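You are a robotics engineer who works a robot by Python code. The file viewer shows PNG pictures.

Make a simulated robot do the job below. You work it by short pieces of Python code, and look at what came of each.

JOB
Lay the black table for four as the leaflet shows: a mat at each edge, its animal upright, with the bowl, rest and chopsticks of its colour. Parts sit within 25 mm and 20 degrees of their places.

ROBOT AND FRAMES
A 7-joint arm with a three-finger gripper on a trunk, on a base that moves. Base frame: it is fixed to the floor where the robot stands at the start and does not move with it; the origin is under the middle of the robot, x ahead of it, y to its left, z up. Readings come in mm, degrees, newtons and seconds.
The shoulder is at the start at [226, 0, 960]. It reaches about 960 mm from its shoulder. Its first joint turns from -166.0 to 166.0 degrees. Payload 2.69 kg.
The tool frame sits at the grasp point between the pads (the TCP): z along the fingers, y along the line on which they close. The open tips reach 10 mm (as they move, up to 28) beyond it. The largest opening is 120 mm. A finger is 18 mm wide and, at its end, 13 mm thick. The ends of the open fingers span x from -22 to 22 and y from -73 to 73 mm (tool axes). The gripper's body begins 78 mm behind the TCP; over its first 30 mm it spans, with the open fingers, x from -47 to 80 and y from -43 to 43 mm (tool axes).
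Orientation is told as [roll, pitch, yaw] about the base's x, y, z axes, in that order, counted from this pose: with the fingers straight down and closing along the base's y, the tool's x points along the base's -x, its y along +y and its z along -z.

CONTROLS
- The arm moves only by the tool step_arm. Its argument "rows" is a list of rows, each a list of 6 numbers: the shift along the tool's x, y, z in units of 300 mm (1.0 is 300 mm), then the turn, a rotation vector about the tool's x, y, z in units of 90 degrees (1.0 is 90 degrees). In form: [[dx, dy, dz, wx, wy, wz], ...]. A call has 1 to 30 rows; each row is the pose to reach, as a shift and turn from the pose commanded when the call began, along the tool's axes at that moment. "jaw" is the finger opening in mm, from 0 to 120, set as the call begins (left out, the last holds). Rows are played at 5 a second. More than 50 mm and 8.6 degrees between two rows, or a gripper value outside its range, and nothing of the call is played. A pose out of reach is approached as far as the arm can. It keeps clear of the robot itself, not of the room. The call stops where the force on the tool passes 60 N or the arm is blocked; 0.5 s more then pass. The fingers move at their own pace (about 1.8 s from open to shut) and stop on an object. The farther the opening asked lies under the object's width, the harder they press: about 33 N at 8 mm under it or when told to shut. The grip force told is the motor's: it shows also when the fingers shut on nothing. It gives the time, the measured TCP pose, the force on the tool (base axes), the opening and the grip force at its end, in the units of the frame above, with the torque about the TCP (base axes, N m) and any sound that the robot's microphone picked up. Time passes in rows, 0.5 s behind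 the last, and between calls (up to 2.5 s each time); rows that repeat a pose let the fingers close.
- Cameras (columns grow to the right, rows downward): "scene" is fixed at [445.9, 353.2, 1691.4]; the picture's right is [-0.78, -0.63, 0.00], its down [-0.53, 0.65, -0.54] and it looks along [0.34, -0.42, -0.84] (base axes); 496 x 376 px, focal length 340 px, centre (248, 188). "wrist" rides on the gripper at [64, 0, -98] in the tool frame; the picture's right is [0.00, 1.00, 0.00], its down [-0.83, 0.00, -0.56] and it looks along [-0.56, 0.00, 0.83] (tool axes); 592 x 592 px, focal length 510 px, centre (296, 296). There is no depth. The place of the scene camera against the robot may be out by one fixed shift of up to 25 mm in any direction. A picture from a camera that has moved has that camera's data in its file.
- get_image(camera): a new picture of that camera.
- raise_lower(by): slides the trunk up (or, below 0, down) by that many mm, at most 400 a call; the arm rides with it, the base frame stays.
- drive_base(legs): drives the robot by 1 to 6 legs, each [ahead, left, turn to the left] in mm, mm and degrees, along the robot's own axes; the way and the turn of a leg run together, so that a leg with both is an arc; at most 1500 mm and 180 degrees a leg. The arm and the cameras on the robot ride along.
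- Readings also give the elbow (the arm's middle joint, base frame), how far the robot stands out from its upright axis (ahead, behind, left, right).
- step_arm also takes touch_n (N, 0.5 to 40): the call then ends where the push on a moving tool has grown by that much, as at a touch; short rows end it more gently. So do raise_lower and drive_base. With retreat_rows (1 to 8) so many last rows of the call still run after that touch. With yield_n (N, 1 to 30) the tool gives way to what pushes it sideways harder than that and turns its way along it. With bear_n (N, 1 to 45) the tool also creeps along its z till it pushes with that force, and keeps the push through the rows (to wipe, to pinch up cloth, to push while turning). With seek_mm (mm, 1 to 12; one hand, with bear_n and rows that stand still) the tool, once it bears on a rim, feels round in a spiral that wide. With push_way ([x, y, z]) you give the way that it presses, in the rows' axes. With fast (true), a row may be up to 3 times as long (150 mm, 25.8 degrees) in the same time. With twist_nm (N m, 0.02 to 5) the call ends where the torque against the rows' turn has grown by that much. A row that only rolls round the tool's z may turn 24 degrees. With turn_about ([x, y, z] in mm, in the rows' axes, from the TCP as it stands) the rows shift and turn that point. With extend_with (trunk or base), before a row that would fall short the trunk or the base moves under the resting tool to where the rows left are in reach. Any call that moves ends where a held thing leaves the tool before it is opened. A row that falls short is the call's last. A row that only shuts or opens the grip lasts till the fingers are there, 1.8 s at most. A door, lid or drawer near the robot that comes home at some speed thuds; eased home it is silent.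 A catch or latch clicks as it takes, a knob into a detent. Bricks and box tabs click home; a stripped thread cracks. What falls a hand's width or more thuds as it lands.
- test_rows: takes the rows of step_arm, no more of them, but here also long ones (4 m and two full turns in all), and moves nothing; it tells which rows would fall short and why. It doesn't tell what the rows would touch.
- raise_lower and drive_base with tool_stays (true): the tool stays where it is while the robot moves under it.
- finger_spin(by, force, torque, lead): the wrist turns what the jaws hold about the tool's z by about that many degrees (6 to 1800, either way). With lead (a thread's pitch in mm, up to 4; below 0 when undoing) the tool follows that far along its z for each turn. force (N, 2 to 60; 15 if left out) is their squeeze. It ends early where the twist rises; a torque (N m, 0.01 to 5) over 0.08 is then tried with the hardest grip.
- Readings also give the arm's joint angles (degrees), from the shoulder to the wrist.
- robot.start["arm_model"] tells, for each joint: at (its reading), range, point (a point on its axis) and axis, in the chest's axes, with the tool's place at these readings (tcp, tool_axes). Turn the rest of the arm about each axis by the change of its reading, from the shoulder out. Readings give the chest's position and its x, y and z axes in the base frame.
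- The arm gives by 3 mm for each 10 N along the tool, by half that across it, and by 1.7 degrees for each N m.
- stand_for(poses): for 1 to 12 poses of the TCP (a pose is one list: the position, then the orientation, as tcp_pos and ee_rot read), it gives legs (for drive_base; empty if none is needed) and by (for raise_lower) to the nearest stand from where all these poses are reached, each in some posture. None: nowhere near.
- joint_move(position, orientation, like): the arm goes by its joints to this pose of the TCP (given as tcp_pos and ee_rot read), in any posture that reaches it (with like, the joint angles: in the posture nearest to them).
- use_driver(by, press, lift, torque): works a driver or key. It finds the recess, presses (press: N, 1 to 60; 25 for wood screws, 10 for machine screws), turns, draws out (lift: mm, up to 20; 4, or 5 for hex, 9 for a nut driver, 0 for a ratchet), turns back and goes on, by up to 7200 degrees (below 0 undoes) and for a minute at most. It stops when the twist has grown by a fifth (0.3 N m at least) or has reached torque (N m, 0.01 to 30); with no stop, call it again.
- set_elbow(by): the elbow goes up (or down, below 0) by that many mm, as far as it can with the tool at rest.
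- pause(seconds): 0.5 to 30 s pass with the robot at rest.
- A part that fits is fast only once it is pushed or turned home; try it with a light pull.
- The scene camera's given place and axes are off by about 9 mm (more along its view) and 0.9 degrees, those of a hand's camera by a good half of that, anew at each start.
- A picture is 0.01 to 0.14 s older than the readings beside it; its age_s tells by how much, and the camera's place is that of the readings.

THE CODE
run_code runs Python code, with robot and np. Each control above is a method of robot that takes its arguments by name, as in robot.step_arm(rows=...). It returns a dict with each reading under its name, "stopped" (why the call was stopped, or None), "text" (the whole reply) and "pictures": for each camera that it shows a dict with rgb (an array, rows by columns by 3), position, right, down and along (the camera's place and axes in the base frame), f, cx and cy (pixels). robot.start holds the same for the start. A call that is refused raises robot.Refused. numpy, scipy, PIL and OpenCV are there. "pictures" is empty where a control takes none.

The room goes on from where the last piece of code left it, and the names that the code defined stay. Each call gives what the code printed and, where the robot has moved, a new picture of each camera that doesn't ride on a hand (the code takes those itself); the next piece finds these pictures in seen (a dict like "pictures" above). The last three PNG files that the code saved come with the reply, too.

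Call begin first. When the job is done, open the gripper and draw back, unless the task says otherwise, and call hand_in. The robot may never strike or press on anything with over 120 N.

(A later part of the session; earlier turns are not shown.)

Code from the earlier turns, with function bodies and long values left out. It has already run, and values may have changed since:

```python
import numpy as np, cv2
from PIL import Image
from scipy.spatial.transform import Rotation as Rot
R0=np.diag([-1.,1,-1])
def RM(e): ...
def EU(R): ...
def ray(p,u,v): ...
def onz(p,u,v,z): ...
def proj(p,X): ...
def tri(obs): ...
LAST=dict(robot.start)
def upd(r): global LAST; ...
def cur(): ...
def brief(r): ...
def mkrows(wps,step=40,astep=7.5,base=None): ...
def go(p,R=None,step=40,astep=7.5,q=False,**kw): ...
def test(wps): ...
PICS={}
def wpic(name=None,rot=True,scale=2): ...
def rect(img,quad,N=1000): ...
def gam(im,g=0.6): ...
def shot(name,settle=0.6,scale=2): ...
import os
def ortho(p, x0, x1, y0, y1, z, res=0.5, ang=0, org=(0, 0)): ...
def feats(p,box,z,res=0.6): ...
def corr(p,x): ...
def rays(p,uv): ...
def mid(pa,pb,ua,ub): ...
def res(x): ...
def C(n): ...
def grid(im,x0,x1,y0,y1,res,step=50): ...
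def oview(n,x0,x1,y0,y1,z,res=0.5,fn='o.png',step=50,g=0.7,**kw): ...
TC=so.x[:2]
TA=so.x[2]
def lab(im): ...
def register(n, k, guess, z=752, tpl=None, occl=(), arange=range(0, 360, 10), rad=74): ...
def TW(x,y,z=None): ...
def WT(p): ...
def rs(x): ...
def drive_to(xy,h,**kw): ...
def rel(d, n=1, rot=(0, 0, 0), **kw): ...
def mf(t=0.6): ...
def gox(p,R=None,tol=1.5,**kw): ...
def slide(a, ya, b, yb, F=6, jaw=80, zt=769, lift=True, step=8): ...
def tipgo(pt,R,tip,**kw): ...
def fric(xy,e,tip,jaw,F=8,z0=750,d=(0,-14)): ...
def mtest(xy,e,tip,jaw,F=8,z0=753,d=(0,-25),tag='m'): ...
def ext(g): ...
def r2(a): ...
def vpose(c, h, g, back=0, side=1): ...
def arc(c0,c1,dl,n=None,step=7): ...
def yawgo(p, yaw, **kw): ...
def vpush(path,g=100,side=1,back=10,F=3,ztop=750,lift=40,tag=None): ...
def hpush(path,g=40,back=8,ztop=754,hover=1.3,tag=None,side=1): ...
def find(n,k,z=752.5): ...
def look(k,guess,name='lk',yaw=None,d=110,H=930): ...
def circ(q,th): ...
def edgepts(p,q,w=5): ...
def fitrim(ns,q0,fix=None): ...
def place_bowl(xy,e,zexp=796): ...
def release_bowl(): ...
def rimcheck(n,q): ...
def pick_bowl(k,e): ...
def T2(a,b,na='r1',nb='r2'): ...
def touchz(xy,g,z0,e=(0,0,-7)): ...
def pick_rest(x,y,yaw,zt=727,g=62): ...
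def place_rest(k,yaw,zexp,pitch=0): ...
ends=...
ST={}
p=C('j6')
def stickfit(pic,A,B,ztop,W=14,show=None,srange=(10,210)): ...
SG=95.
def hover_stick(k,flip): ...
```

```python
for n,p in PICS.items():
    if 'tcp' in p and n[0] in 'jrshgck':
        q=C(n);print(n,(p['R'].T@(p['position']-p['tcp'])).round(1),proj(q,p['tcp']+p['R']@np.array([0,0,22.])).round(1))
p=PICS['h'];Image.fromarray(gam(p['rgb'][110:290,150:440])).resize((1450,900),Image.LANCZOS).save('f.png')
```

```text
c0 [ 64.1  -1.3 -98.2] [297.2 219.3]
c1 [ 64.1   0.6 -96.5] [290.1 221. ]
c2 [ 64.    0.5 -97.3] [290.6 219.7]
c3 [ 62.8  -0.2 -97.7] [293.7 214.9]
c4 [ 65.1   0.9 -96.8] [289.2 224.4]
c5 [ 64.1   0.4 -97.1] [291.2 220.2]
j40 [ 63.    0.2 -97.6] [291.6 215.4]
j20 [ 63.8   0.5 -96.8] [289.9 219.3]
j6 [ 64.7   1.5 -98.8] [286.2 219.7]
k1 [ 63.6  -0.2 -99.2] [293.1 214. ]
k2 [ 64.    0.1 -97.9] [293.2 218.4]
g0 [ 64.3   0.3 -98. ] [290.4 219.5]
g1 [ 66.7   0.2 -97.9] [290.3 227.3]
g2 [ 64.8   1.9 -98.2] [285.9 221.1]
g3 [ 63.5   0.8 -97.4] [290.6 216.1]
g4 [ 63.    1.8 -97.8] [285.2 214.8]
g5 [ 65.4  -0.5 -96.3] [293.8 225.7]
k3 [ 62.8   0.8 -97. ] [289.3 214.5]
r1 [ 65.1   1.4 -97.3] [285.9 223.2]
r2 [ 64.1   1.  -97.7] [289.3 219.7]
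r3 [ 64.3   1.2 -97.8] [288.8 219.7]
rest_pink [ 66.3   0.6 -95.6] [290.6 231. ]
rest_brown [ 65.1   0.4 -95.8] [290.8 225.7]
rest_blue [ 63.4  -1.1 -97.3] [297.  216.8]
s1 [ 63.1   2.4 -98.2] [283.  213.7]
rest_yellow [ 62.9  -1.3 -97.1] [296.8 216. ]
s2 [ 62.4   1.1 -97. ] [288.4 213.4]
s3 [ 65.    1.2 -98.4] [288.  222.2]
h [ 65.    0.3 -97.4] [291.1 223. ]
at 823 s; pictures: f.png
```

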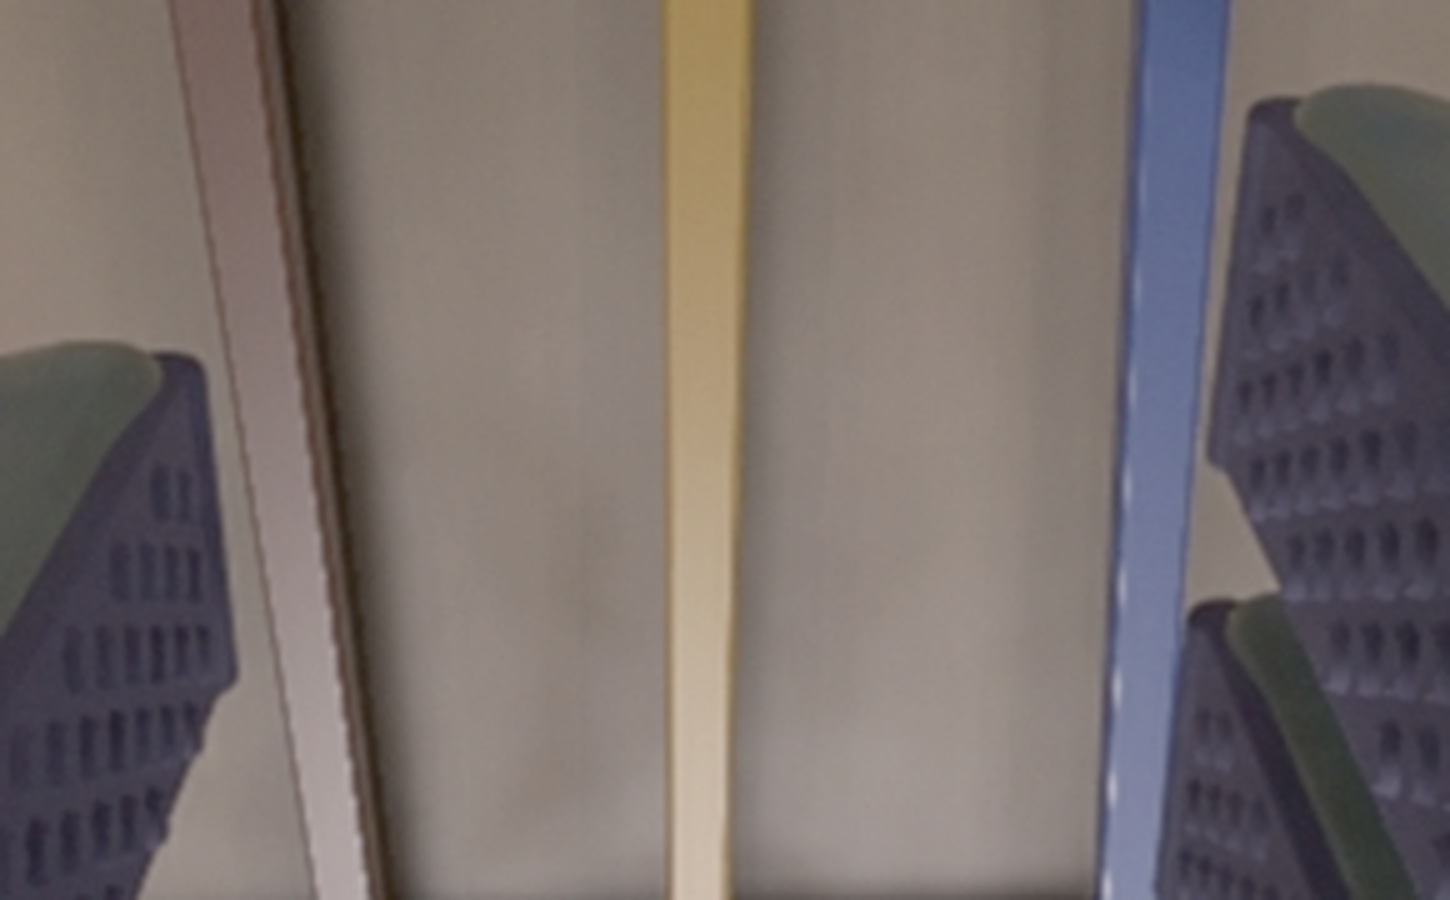

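```python
def camR(p):
    U,_,Vt=np.linalg.svd(np.stack([p['right'],p['down'],p['along']],1));return U@Vt
RMNT=Rot.from_matrix(np.array([p['R'].T@camR(p) for p in PICS.values() if 'tcp' in p])).mean().as_matrix();print(RMNT.round(3))
def toolpose(p):
    p=PICS[p] if isinstance(p,str) else p
    R=camR(p)@RMNT.T;return p['position']-R@np.array([64,0,-97.7]),R
def gocam(pic,P,e,step=10,**kw):
    return upd(robot.step_arm(rows=mkrows([(P,e)],step,5,base=toolpose(pic)),**kw))
HELD={}
def grip_stick(k,flip,g=16,flat=False,side_off=0):
    A,B=ST[k];zt=lambda s:A[2]+3.5-s*3/220
    def tgt():
        A,B=ST[k];d=(B-A)[:2]/np.linalg.norm((B-A)[:2]);G=A[:2]+d*SG+side_off*np.array([-d[1],d[0]]);return G,[0,0,np.degrees(np.arctan2(d[1],d[0]))+(180 if flip else 0)]
    G,e=tgt();zh=A[2]+3.5+24.3+9
    gocam('h',[G[0],G[1],zh],e,jaw=g)
    for it in range(3):
        shot('h',scale=1);A,B=ST[k]
        A2,B2,sc=stickfit('h',A,B,zt,W=11,show='h.png',srange=(SG-50,SG+50));ST[k]=(np.r_[A2,A[2]],np.r_[B2,B[2]])
        G,e=tgt();p,R=toolpose('h');err=R.T@(np.r_[G,p[2]]-p);print('  error in tool axes',err.round(1),EU(R).round(1),p.round(1))
        if sc<4.5: print('BAD FIT');return False
        if abs(err[1])<0.8 and abs((EU(R)[2]-e[2]+180)%360-180)<0.8: break
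        gocam('h',[G[0],G[1],zh],e)
    if flat:
        r=gocam('h',[G[0],G[1],722.9+ext(g)-3],e,step=1.2,touch_n=2.5);f=mf();z=toolpose(wpic())[0][2]-ext(g);print('tips at',z.round(1),bool(r['stopped']),f)
        if not r['stopped'] or z>725: print('ODD');return False
        rel([0,0,-max(0,(2.5-f[2])/2.6)])
    else:
        r=gocam('h',[G[0],G[1],755.3],e,step=2,touch_n=2.5)
        if r['stopped']: brief(r);return False
    upd(robot.pause(seconds=0.5));a=wpic()
    r=rel([0,0,0],5,jaw=0);brief(r);p,R=toolpose(wpic())
    zb=722.9 if flat else 734.5
    A,B=ST[k];HELD.update(k=k,flip=flip,dz=p[2]-zb,s=float((p[:2]-A[:2])@(B-A)[:2]/220));print(HELD)
    if r['opening']<1.5: print('NO GRIP');return False
    rel([0,0,12],6);rel([0,0,50],5);upd(robot.pause(seconds=0.5));b=wpic();brief(LAST)
    Image.fromarray(gam(np.hstack([a['rgb'],b['rgb']]),0.8)).save('pk.png');return True
ok=grip_stick('yellow1',False)
```

```text
[[ 0.004 -0.831 -0.556]
 [ 1.     0.004  0.003]
 [-0.    -0.556  0.831]]
stickfit score 6.50 offset -0.3 angle 0.34 rows 47
  error in tool axes [ 1.4 -0.3  0. ] [  0.1   0.2 -11.5] [699.2   4.2 775.8]
t 829.7 pos [695.0, 5.7, 756.9] rot [0.1, 0.2, -11.6] F [0.5, -0.7, 0.4] open 6.0 gf 31.9 J [-107.7, 103.8, 82.7, 140.3, -104.4, -84.2, -28.1]   
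{'k': 'yellow1', 'flip': False, 'dz': np.float64(22.36891609548468), 's': 92.36567826172363}
t 833.1 pos [696.5, 5.2, 817.1] rot [0.1, 0.2, -11.6] F [0.7, -1.3, 0.0] open 6.0 gf 32.6 J [-109.0, 107.5, 72.3, 137.1, -114.7, -88.9, -26.0]
at 833 s; pictures: scene, h.png, pk.png
```

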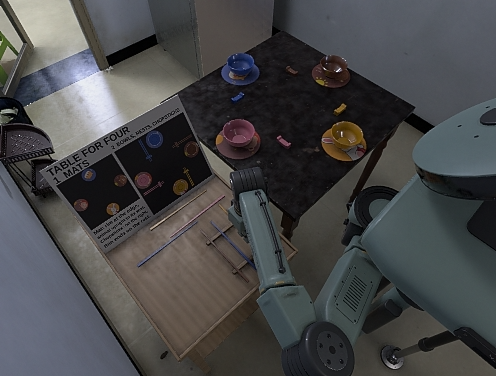

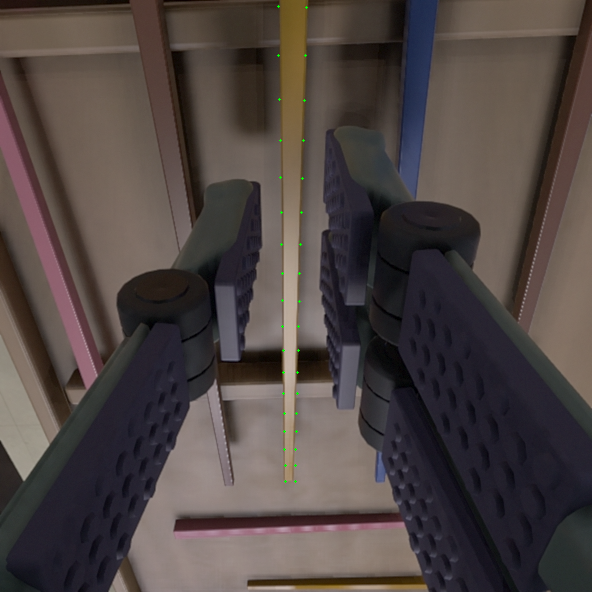

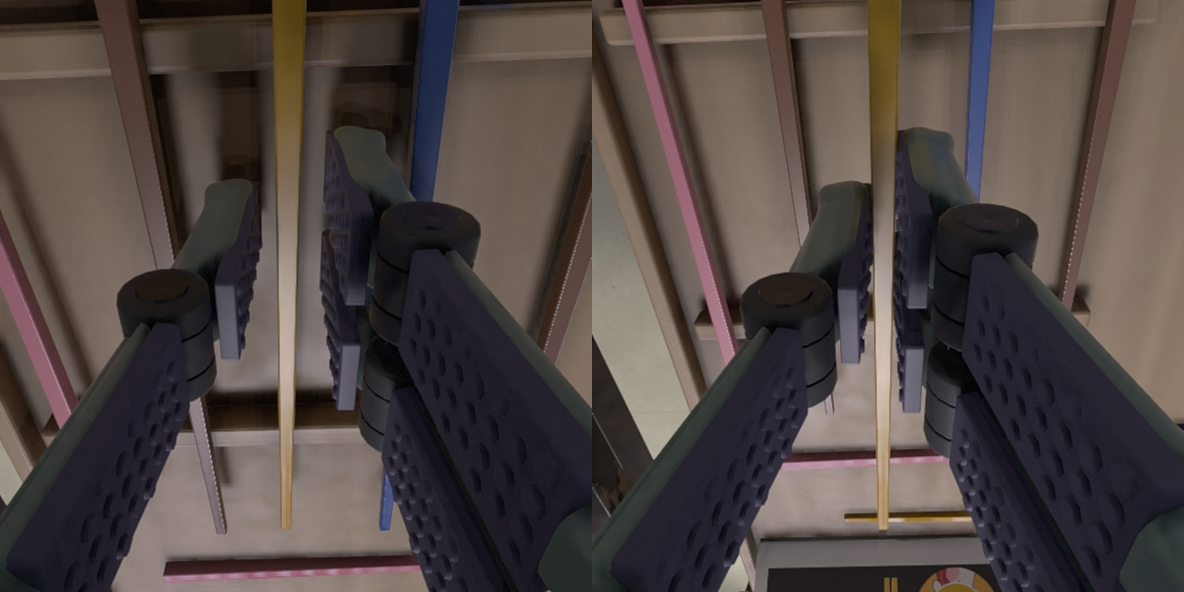

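```python
RA=dict(yellow=(-158.4,-120.8),blue=(158,119.3),pink=(-119.7,160),brown=(118.8,-152.5))
NA=dict(yellow=0,blue=180,pink=-90,brown=90)
def stick_pose(col,side,off=8.5,splay=2.0,slope=3.9,zt=750.3):
    n=r2(NA[col])[:,0];l=r2(NA[col])[:,1];rc=np.array(RA[col]);ur=rc@n+350
    ang=NA[col]-side*splay;d=r2(ang)[:,0];E=rc+side*off*l-d*(ur-19)
    Rs=Rot.from_euler('ZY',[TA+ang,-slope],degrees=True).as_matrix()
    R=Rs@Rot.from_euler('z',180 if HELD['flip'] else 0,degrees=True).as_matrix()@R0
    return TW(*E,zt)+Rs@np.array([HELD['s'],0,HELD['dz']]),R
def hover_place(col,side):
    P,R=stick_pose(col,side);yaw=EU(R)[2]
    yawgo(np.array([P[0],P[1],875]),yaw,step=30);go(P+[0,0,45],R,step=20,q=True);gox(P+[0,0,16],R,step=10,tol=2)
    for it in range(2):
        shot('hp',scale=1);p,Rc=toolpose('hp');err=Rc.T@(P+[0,0,16]-p);print('err',err.round(1),(EU(Rc)-EU(R)).round(1))
        if np.abs(err[:2]).max()<0.9: break
        gocam('hp',P+[0,0,16],R)
    x,y=RA[col];oview('hp',x-50,x+50,y-50,y+50,767,0.2,step=10,ang=TA,org=TC);brief(LAST)
    return P,R
go([720,-150,875],[0,0,-9],q=True);go([740,-420,875],[0,0,-7],q=True)
P,R=hover_place('yellow',-1)
```

```text
err [1.1 0.3 0.2] [ 0.  -0.2  0.1]
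err [-1.   0.4  2. ] [ 0.1 -0.1  0.2]
t 843.3 pos [673.6, -645.1, 793.3] rot [-0.1, -4.1, -5.4] F [-0.3, -0.6, -0.1] open 6.0 gf 32.0 J [13.0, 107.3, 93.1, 89.4, -103.4, -88.2, -103.3]
at 843 s; pictures: scene, hp.png, o.png
```

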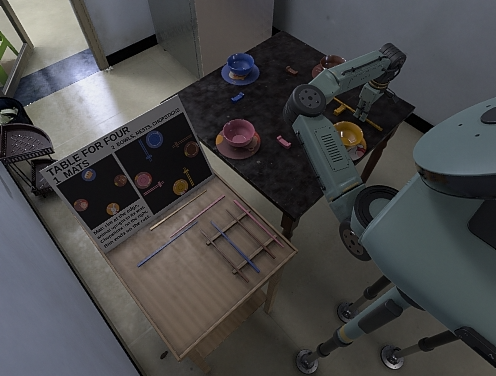

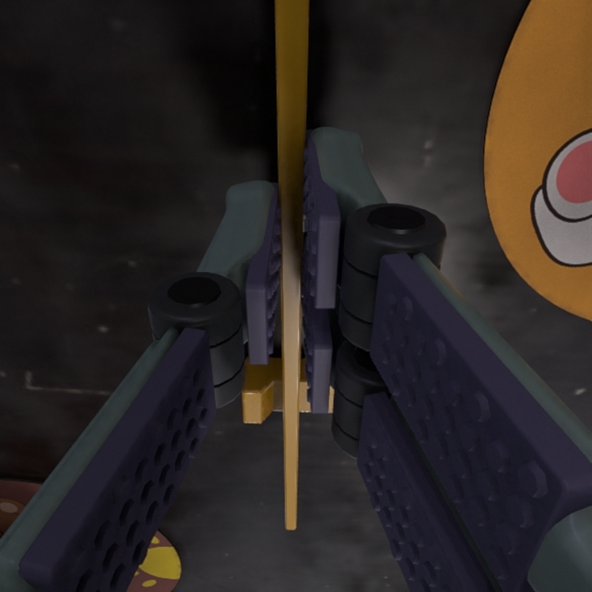

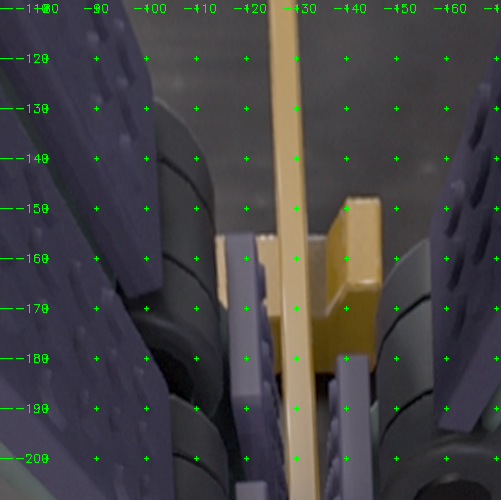

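```python
def lower_release(col,P,R,g=11):
    p,Rc=toolpose(wpic());d=P-p
    r=rel([d[0]*0.5,d[1]*0.5,d[2]+6],3)
    r=rel([0,0,-10],12,touch_n=1.8);f=mf();p,Rc=toolpose(wpic());print('touch',bool(r['stopped']),'vs plan',(p-P).round(1),f,LAST['torque'])
    if not r['stopped'] or abs(p[2]-P[2])>4: print('ODD');return False
    if f[2]>1: rel([0,0,f[2]/2.6])
    a=wpic()['rgb']
    rel([0,0,0],4,jaw=g);rel([0,0,14],7);rel([0,0,85],4,jaw=g);rel([0,0,0],4,jaw=100);shot('pl',scale=1)
    Image.fromarray(gam(np.hstack([a,PICS['pl']['rgb']]),0.8)).save('pl.png');return True
lower_release('yellow',P,R)
oview('pl',-360,-90,-190,-40,759,0.3,step=20,ang=TA,org=TC)
```

```text
touch True vs plan [-0.1  0.2 -1.4] [-0.19  0.15  0.2 ] [0.01, 0.0, 0.03]
at 855 s; pictures: scene, pl.png, o.png
```

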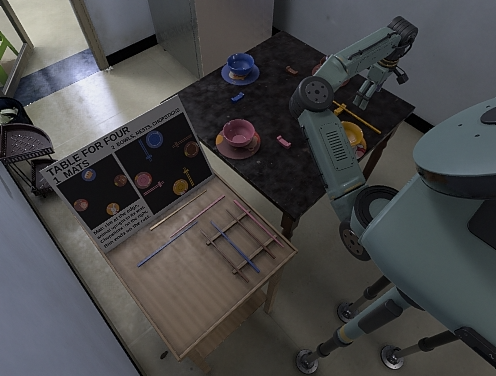

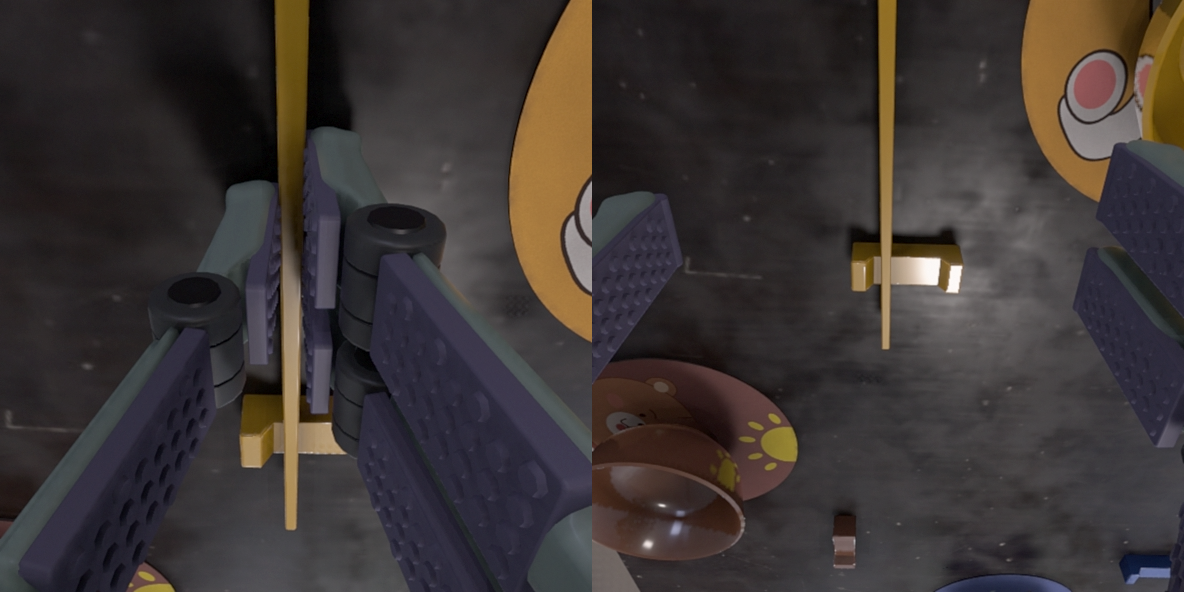

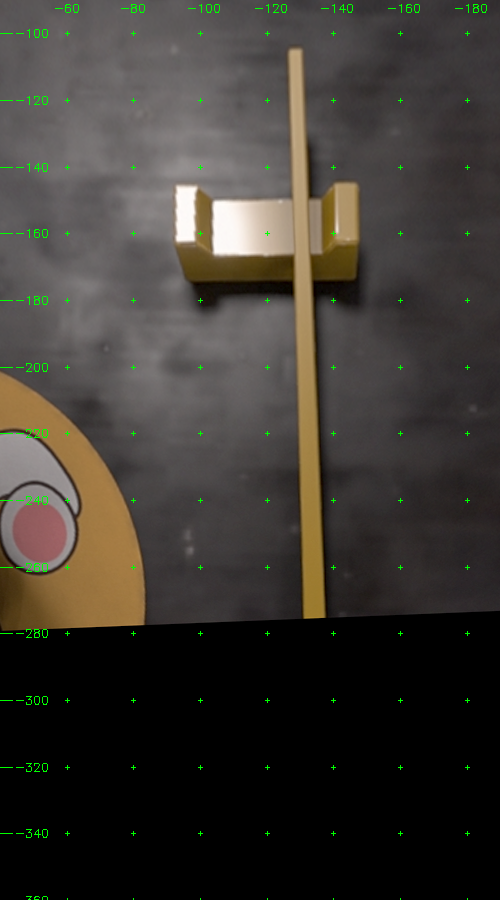

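```python
go([760,-420,880],[0,0,-7],q=True);go([820,-100,880],[0,0,-60],q=True,jaw=50)
sc=hover_stick('yellow2',False)
rel([0,0,0],4,jaw=14)
ok=sc>4.5 and grip_stick('yellow2',False,g=14,flat=True)
```

```text
stickfit score 6.93 offset -0.4 angle 0.69 rows 80
t 864.1 pos [944.0, 58.9, 801.5] rot [0.0, -0.1, -99.1] F [0.7, -0.2, -0.5] open 50.5 gf 0.1 J [-73.5, 98.5, 83.2, 89.2, -98.5, -96.8, 75.5]   
stickfit score 6.92 offset -0.4 angle -0.46 rows 48
  error in tool axes [-0.6  0.2 -0. ] [  0.3   0.4 -98.7] [941.7  59.6 765.9]
tips at 723.8 True [ 0.04 -0.08 -0.02]
t 874.5 pos [942.4, 58.2, 747.6] rot [0.1, 0.0, -99.2] F [0.0, 0.0, -0.8] open 6.1 gf 31.8 J [-74.0, 94.4, 86.9, 91.4, -94.5, -93.0, 74.5]   
{'k': 'yellow2', 'flip': False, 'dz': np.float64(24.929718869219187), 's': 94.80588241043709}
t 877.9 pos [942.1, 56.7, 809.5] rot [0.1, 0.0, -99.2] F [0.6, 0.8, -0.4] open 6.1 gf 31.8 J [-73.4, 99.2, 82.3, 89.2, -99.2, -97.7, 75.2]
at 878 s; pictures: scene, h.png, pk.png
```

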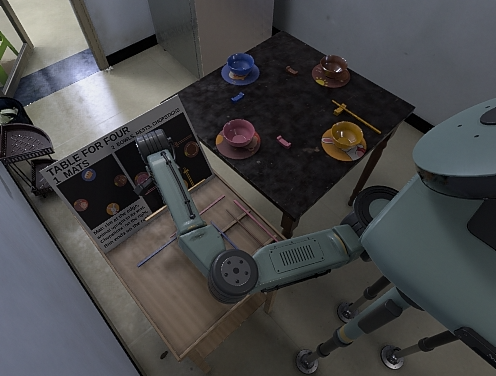

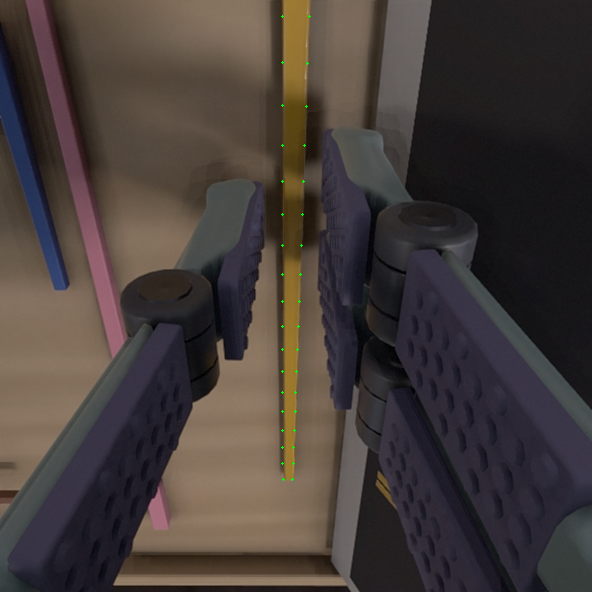

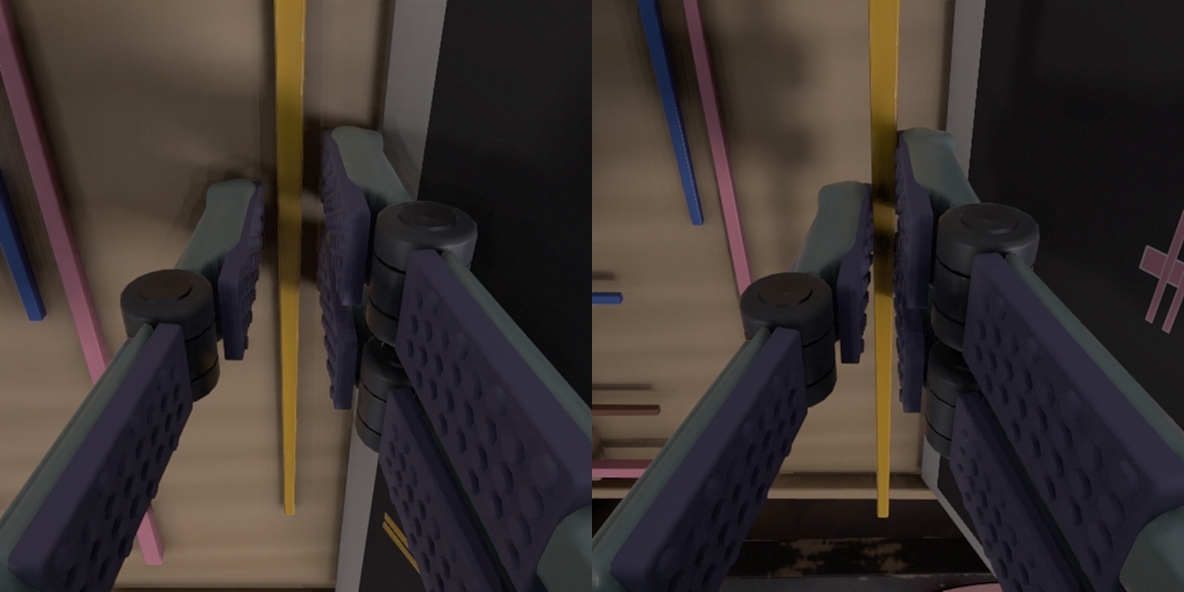

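```python
go([800,20,875],[0,0,-99],q=True,step=30);go([780,-200,875],[0,0,-30],q=True);go([740,-420,875],[0,0,-7],q=True)
P,R=hover_place('yellow',+1)
ok=lower_release('yellow',P,R,g=10)
oview('pl',-360,-90,-190,-40,762,0.3,step=20,ang=TA,org=TC)
```

```text
err [-1.2  0.7  0.9] [ 0.2  0.1 -0.2]
err [ 0.8 -0.3  0.5] [-0.2 -0.3  0.3]
t 889.9 pos [679.9, -624.7, 797.2] rot [-0.2, -4.2, -8.7] F [0.2, -1.2, -0.3] open 6.1 gf 31.5 J [8.8, 106.0, 90.1, 93.9, -101.7, -89.4, -100.9]   
touch True vs plan [ 2.  -0.1 -1.6] [-0.13 -0.35 -0.03] [0.02, -0.03, 0.0]
at 900 s; pictures: scene, hp.png, pl.png, o.png
```

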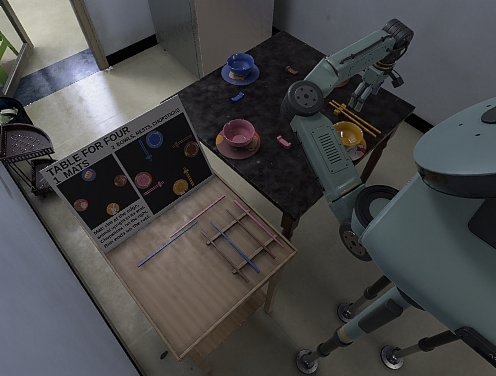

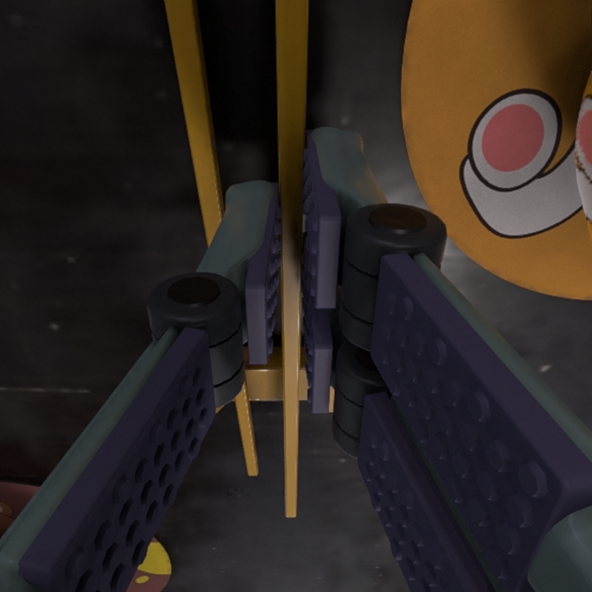

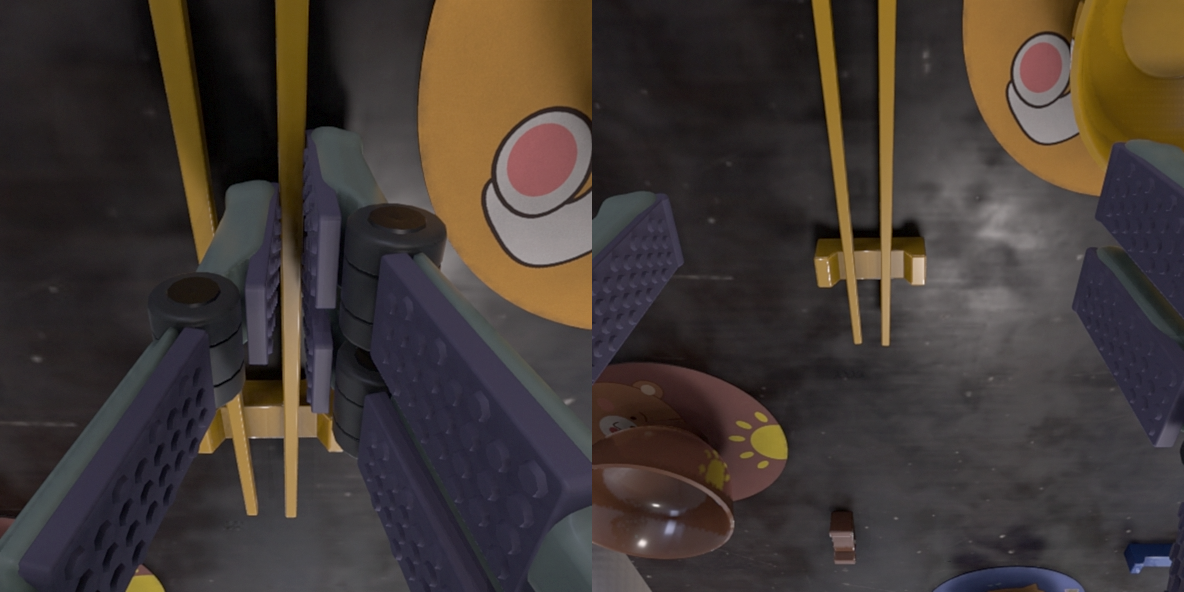

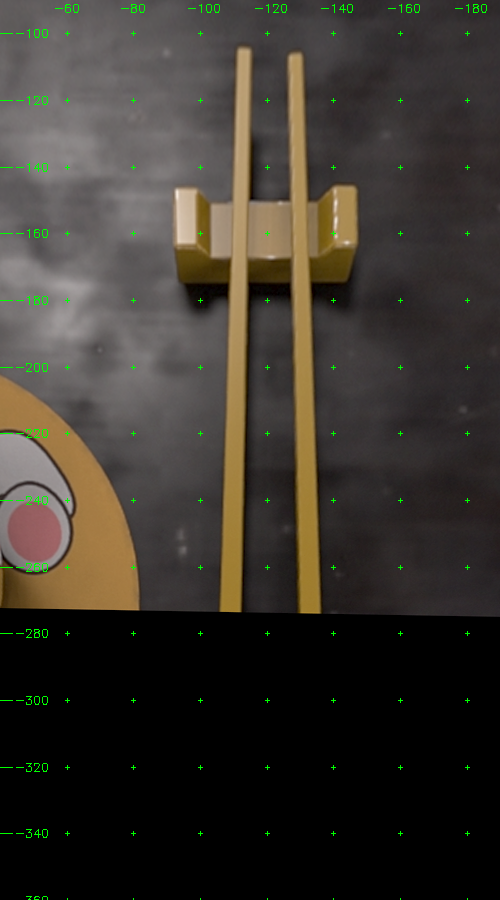

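```python
def tidy(col,flip=False):
    n=r2(NA[col])[:,0];rc=np.array(RA[col]);ur=rc@n+350;Q=rc-n*(ur-19-78)
    e=[0,0,TA+NA[col]+(180 if flip else 0)];P=TW(*Q,753.8+24.6)
    go(P+[0,0,60],e,q=True,jaw=42);go(P+[0,0,22],e,q=True,step=15)
    for it in range(2):
        shot('hp',scale=1);p,Rc=toolpose('hp');err=Rc.T@(P+[0,0,22]-p)
        if np.abs(err[1])<0.9: break
        gocam('hp',P+[0,0,22],e);shot('hp',scale=1)
    r=gocam('hp',P,e,step=2.5,touch_n=2.5)
    if not r['stopped']:
        rel([0,0,0],5,jaw=21.5);brief(LAST);rel([0,0,0],4,jaw=36)
    else: brief(r)
    rel([0,0,25],5);rel([0,0,75],3);os.remove('hp.png')
def view_seat(col,flip=False):
    n=r2(NA[col])[:,0];l=r2(NA[col])[:,1];rc=np.array(RA[col]);ur=rc@n+350;Q=rc-n*(ur-(255 if flip else 20))+l*45
    yawgo(TW(*Q,960),TA+NA[col]+(180 if flip else 0),jaw=120);shot('v_'+col,scale=1);os.remove('v_%s.png'%col)
    oview('v_'+col,-370,-80,-180,110,758,0.35,step=20,ang=TA+NA[col],org=TC,fn='o_%s.png'%col)
tidy('yellow');view_seat('yellow')
```

```text
t 906.6 pos [664.9, -633.3, 779.3] rot [-0.3, -0.2, -6.7] F [0.7, -0.1, -0.1] open 21.3 gf 0.1 J [10.7, 102.8, 90.2, 91.9, -102.4, -89.2, -102.9]
at 912 s; pictures: scene, o_yellow.png
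```

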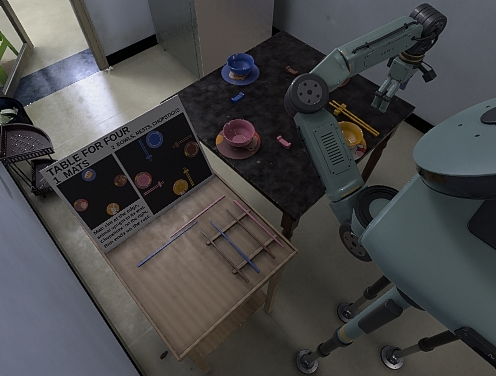

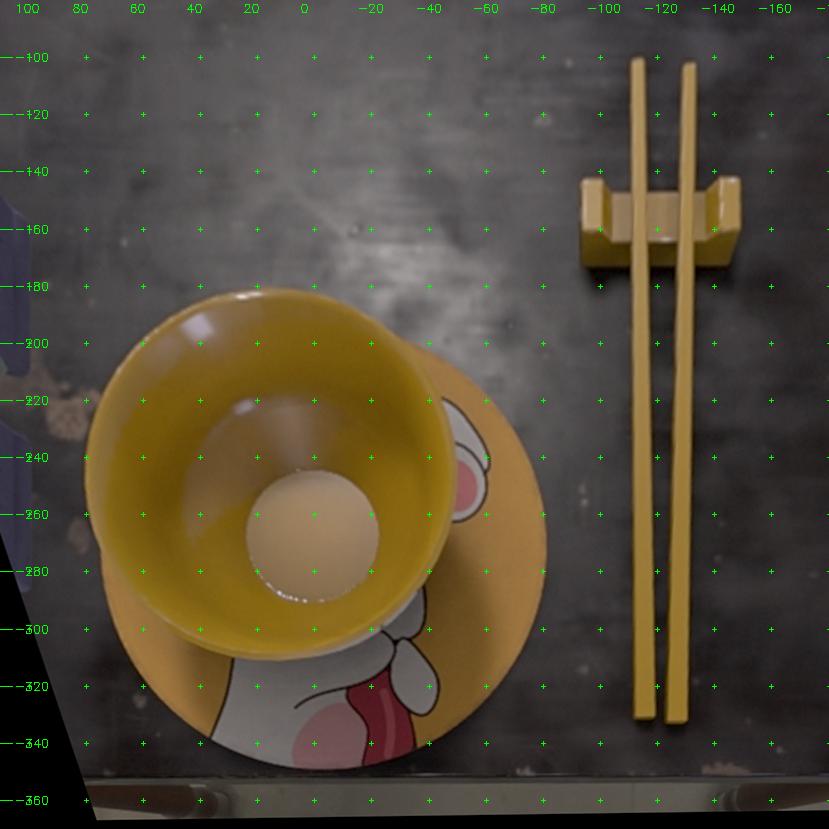

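```python
def tidy(col,flip=False):
    n=r2(NA[col])[:,0];rc=np.array(RA[col]);ur=rc@n+350;Q=rc-n*(ur-19-82)
    e=[0,0,TA+NA[col]+(180 if flip else 0)];P=TW(*Q,753.8+24.6)
    go(P+[0,0,60],e,q=True,jaw=42);go(P+[0,0,22],e,q=True,step=15)
    shot('hp',scale=1);p,Rc=toolpose('hp');err=Rc.T@(P+[0,0,22]-p)
    if np.abs(err[1])>0.9: gocam('hp',P+[0,0,22],e);shot('hp',scale=1)
    r=gocam('hp',P,e,step=2.5,touch_n=2.5)
    if not r['stopped']:
        rel([0,0,0],5,jaw=22.5);brief(LAST);rel([0,0,0],4,jaw=36)
    else: brief(r)
    rel([0,0,25],5);rel([0,0,75],3);os.remove('hp.png')
go([760,-420,900],[0,0,-7],q=True);go([820,-100,880],[0,0,40],q=True,jaw=50)
sc=hover_stick('pink2',False);rel([0,0,0],4,jaw=14)
ok=sc>4.5 and grip_stick('pink2',False,g=14,flat=True)
if ok:
    go([800,-20,875],[0,0,82],q=True,step=30);go([790,-150,875],[0,0,0],q=True);go([800,-280,875],[0,0,-90],q=True)
    P,R=hover_place('pink',-1)
    ok=lower_release('pink',P,R)
    os.remove('o.png');os.remove('h.png')
```

```text
stickfit score 6.87 offset -2.0 angle -0.23 rows 79
t 920.5 pos [874.8, 7.1, 801.7] rot [0.1, 0.1, 82.0] F [-0.5, -0.6, 0.5] open 49.7 gf 0.1 J [-80.5, 101.4, 82.7, 107.8, -103.2, -93.5, -117.5]   
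stickfit score 6.91 offset 0.7 angle 0.23 rows 49
  error in tool axes [-1.8  0.3 -0. ] [ 0.1  0.1 82.1] [876.    5.6 761.5]
tips at 723.9 True [-0.22 -0.05  0.03]
t 930.4 pos [876.6, 7.2, 747.1] rot [0.0, 0.0, 82.0] F [-0.3, 0.3, 0.8] open 5.7 gf 32.3 J [-80.4, 98.1, 87.9, 109.2, -98.4, -89.4, -118.0]   
{'k': 'pink2', 'flip': False, 'dz': np.float64(23.33279072148514), 's': 94.88233776224895}
t 933.9 pos [876.5, 7.5, 808.7] rot [0.0, 0.0, 82.0] F [0.3, 0.4, -0.7] open 5.7 gf 32.0 J [-80.3, 101.9, 82.0, 107.1, -103.9, -94.0, -117.1]   
err [ 0.3  0.2 -1.3] [ 0.1  0.3 -0.4]
t 944.5 pos [828.9, -293.6, 795.4] rot [0.0, -3.6, -95.4] F [0.0, 0.3, 0.7] open 5.7 gf 32.3 J [-47.3, 96.5, 78.8, 117.1, -102.0, -93.5, 17.1]   
touch True vs plan [-0.3 -0.6 -0.3] [-0.03  0.16  0.62] [0.0, 0.03, -0.02]
at 955 s; pictures: scene, pk.png, hp.png, pl.png
```

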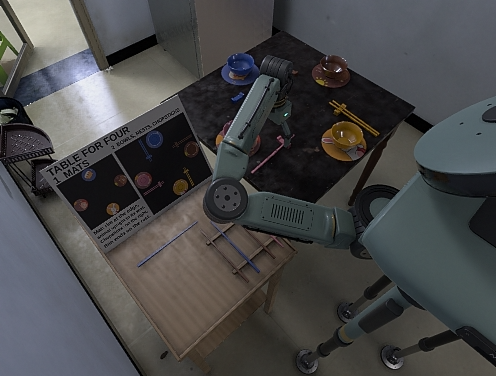

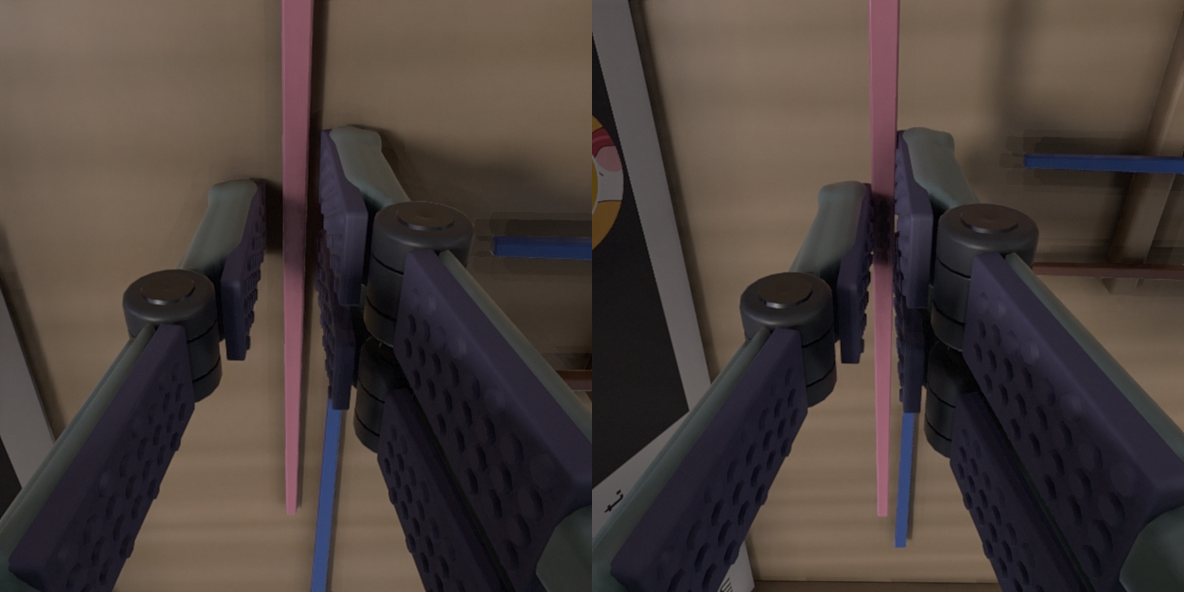

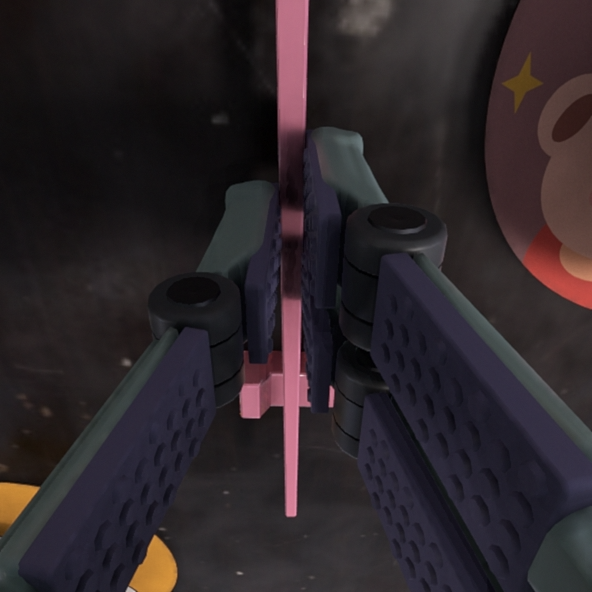

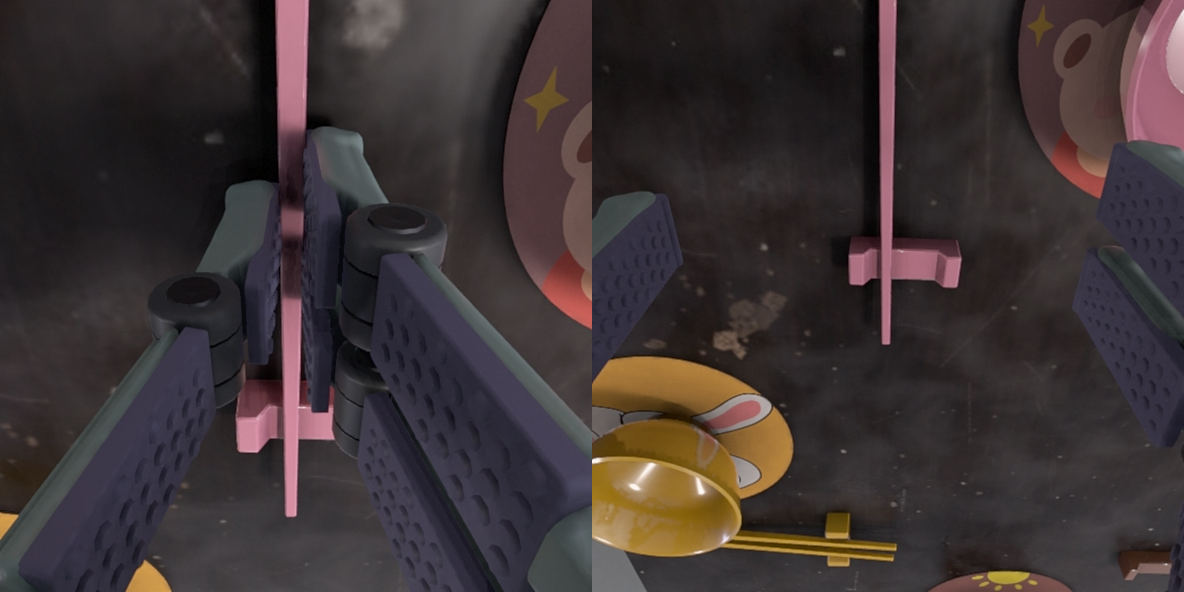

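```python
go([770,-150,880],[0,0,-140],q=True,jaw=50)
sc=hover_stick('pink1',False);rel([0,0,0],4,jaw=13)
ok=sc>4.5 and grip_stick('pink1',False,g=13,side_off=-0.7)
if ok:
    go([760,-130,875],[0,0,-170],q=True,step=30);go([800,-280,875],[0,0,-100],q=True)
    P,R=hover_place('pink',+1)
    ok=lower_release('pink',P,R,g=10)
    os.remove('o.png');os.remove('h.png')
```

```text
stickfit score 6.90 offset -1.1 angle -0.11 rows 80
t 962.6 pos [726.1, -72.7, 813.5] rot [0.0, 0.1, 171.9] F [0.9, -0.2, 0.2] open 50.0 gf 0.0 J [-90.6, 99.3, 71.6, 137.7, -109.9, -95.1, 131.6]   
stickfit score 6.91 offset 1.4 angle 0.00 rows 48
  error in tool axes [-0.4  1.1 -0. ] [-1.000e-01 -0.000e+00  1.724e+02] [726.7 -71.5 774.5]
stickfit score 6.92 offset -0.1 angle 0.23 rows 48
  error in tool axes [-0.7  0.2 -0. ] [1.000e-01 0.000e+00 1.718e+02] [726.9 -72.4 777.4]
t 972.2 pos [725.0, -74.7, 755.2] rot [-0.3, -0.3, 171.8] F [0.9, -0.6, 0.2] open 5.9 gf 31.8 J [-90.3, 95.6, 81.2, 140.6, -100.4, -91.7, 130.4]   
{'k': 'pink1', 'flip': False, 'dz': np.float64(19.751194757533654), 's': 95.45356691889594}
t 975.7 pos [724.9, -73.9, 816.3] rot [-0.3, -0.3, 171.8] F [-1.9, 0.4, 0.4] open 5.9 gf 31.6 J [-90.6, 100.5, 70.4, 137.2, -111.6, -95.6, 131.7]   
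err [-1.5 -0.5  0.1] [ 0.2 -0.2 -0. ]
err [-0.6 -1.4  0.7] [-0.1  0.  -0.1]
t 984.5 pos [850.7, -296.9, 793.2] rot [-0.2, -3.9, -99.1] F [0.9, 0.5, -1.0] open 5.9 gf 31.3 J [-46.5, 102.1, 83.2, 112.7, -105.5, -88.1, 25.0]   
touch True vs plan [-1.1  0.6  1. ] [0.16 0.33 0.11] [-0.05, -0.03, 0.02]
at 995 s; pictures: scene, pk.png, hp.png, pl.png
```

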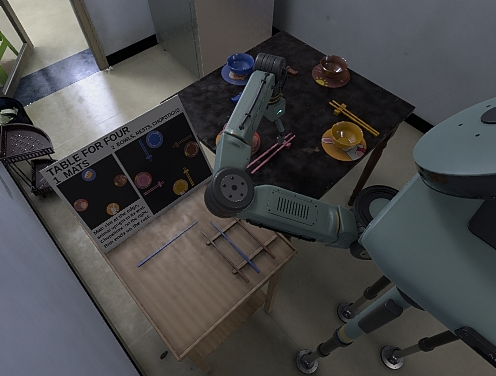

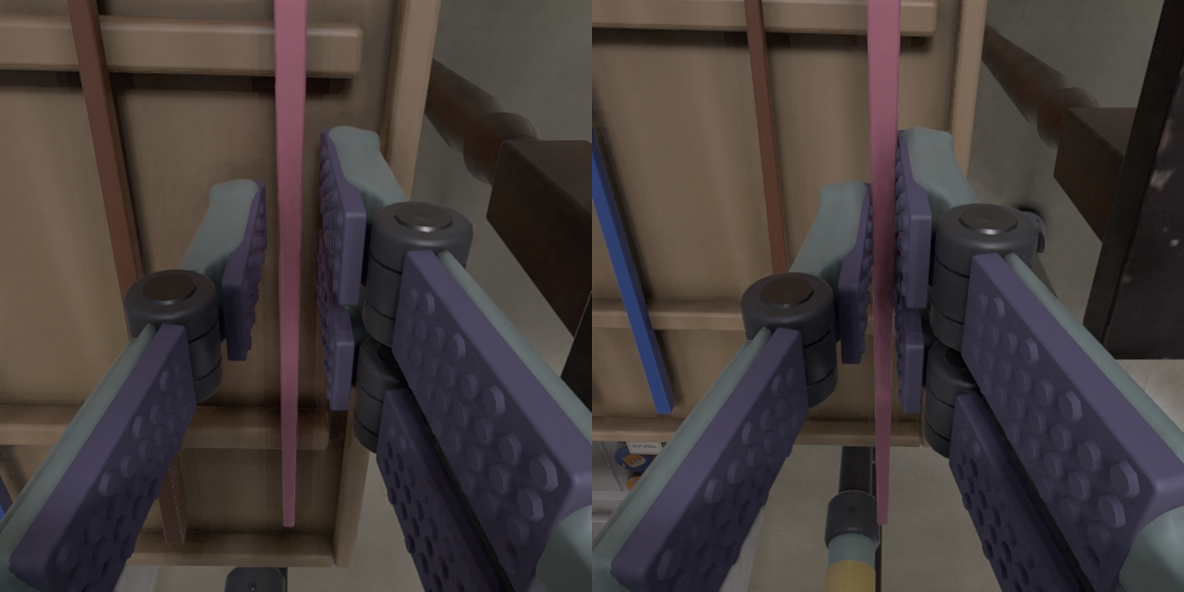

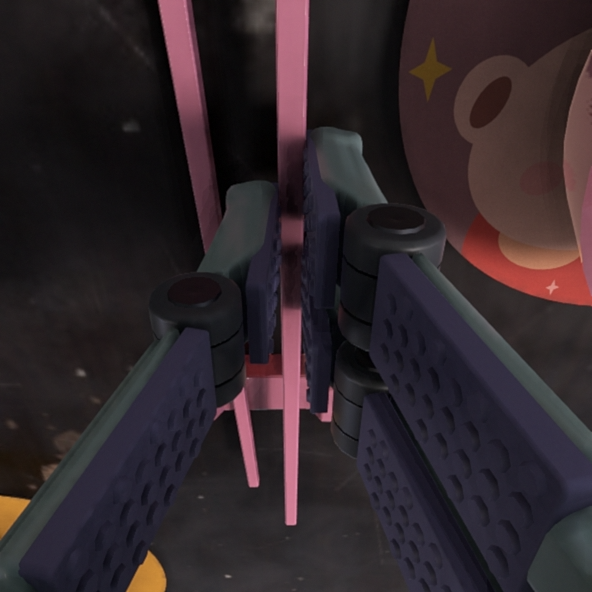

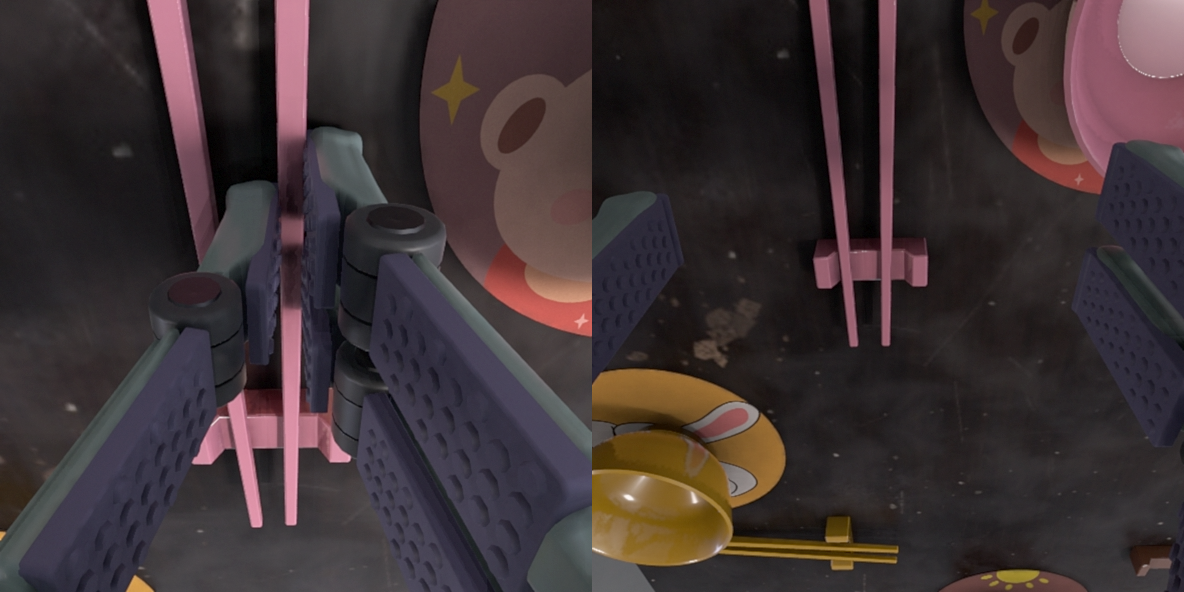

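```python
tidy('pink');view_seat('pink')
go([740,-80,900],[0,0,-20],q=True,jaw=50)
sc=hover_stick('brown2',False);rel([0,0,0],4,jaw=16)
ok=sc>4.5 and grip_stick('brown2',False)
os.remove('h.png')
```

```text
t 1001.9 pos [843.1, -283.8, 778.8] rot [0.1, -0.1, -97.2] F [-0.5, 0.4, 0.1] open 22.1 gf 0.2 J [-47.0, 103.1, 85.5, 115.4, -103.6, -88.3, 21.4]   
stickfit score 5.95 offset -1.1 angle -0.23 rows 79
t 1014.6 pos [696.2, -27.0, 813.1] rot [0.0, -0.1, -8.6] F [0.2, -0.3, -0.6] open 49.4 gf 0.0 J [-104.2, 104.6, 71.4, 140.0, -113.3, -90.1, -36.5]   
stickfit score 5.90 offset -0.3 angle 0.11 rows 48
  error in tool axes [ 0.  -0.3 -0. ] [ 0.4  0.2 -8.7] [695.2 -27.1 775.9]
t 1022.8 pos [695.5, -26.8, 754.9] rot [-0.2, -0.2, -9.1] F [-0.2, 0.3, -0.5] open 6.1 gf 31.8 J [-103.6, 101.3, 81.7, 143.0, -103.6, -85.6, -37.7]   
{'k': 'brown2', 'flip': False, 'dz': np.float64(20.099307329069006), 's': 94.00996599779012}
t 1026.2 pos [696.1, -29.7, 818.8] rot [-0.2, -0.2, -9.1] F [-0.3, -0.5, -0.4] open 6.1 gf 32.1 J [-104.0, 104.6, 70.9, 139.8, -114.0, -90.3, -36.4]
at 1026 s; pictures: scene, o_pink.png, pk.png
```

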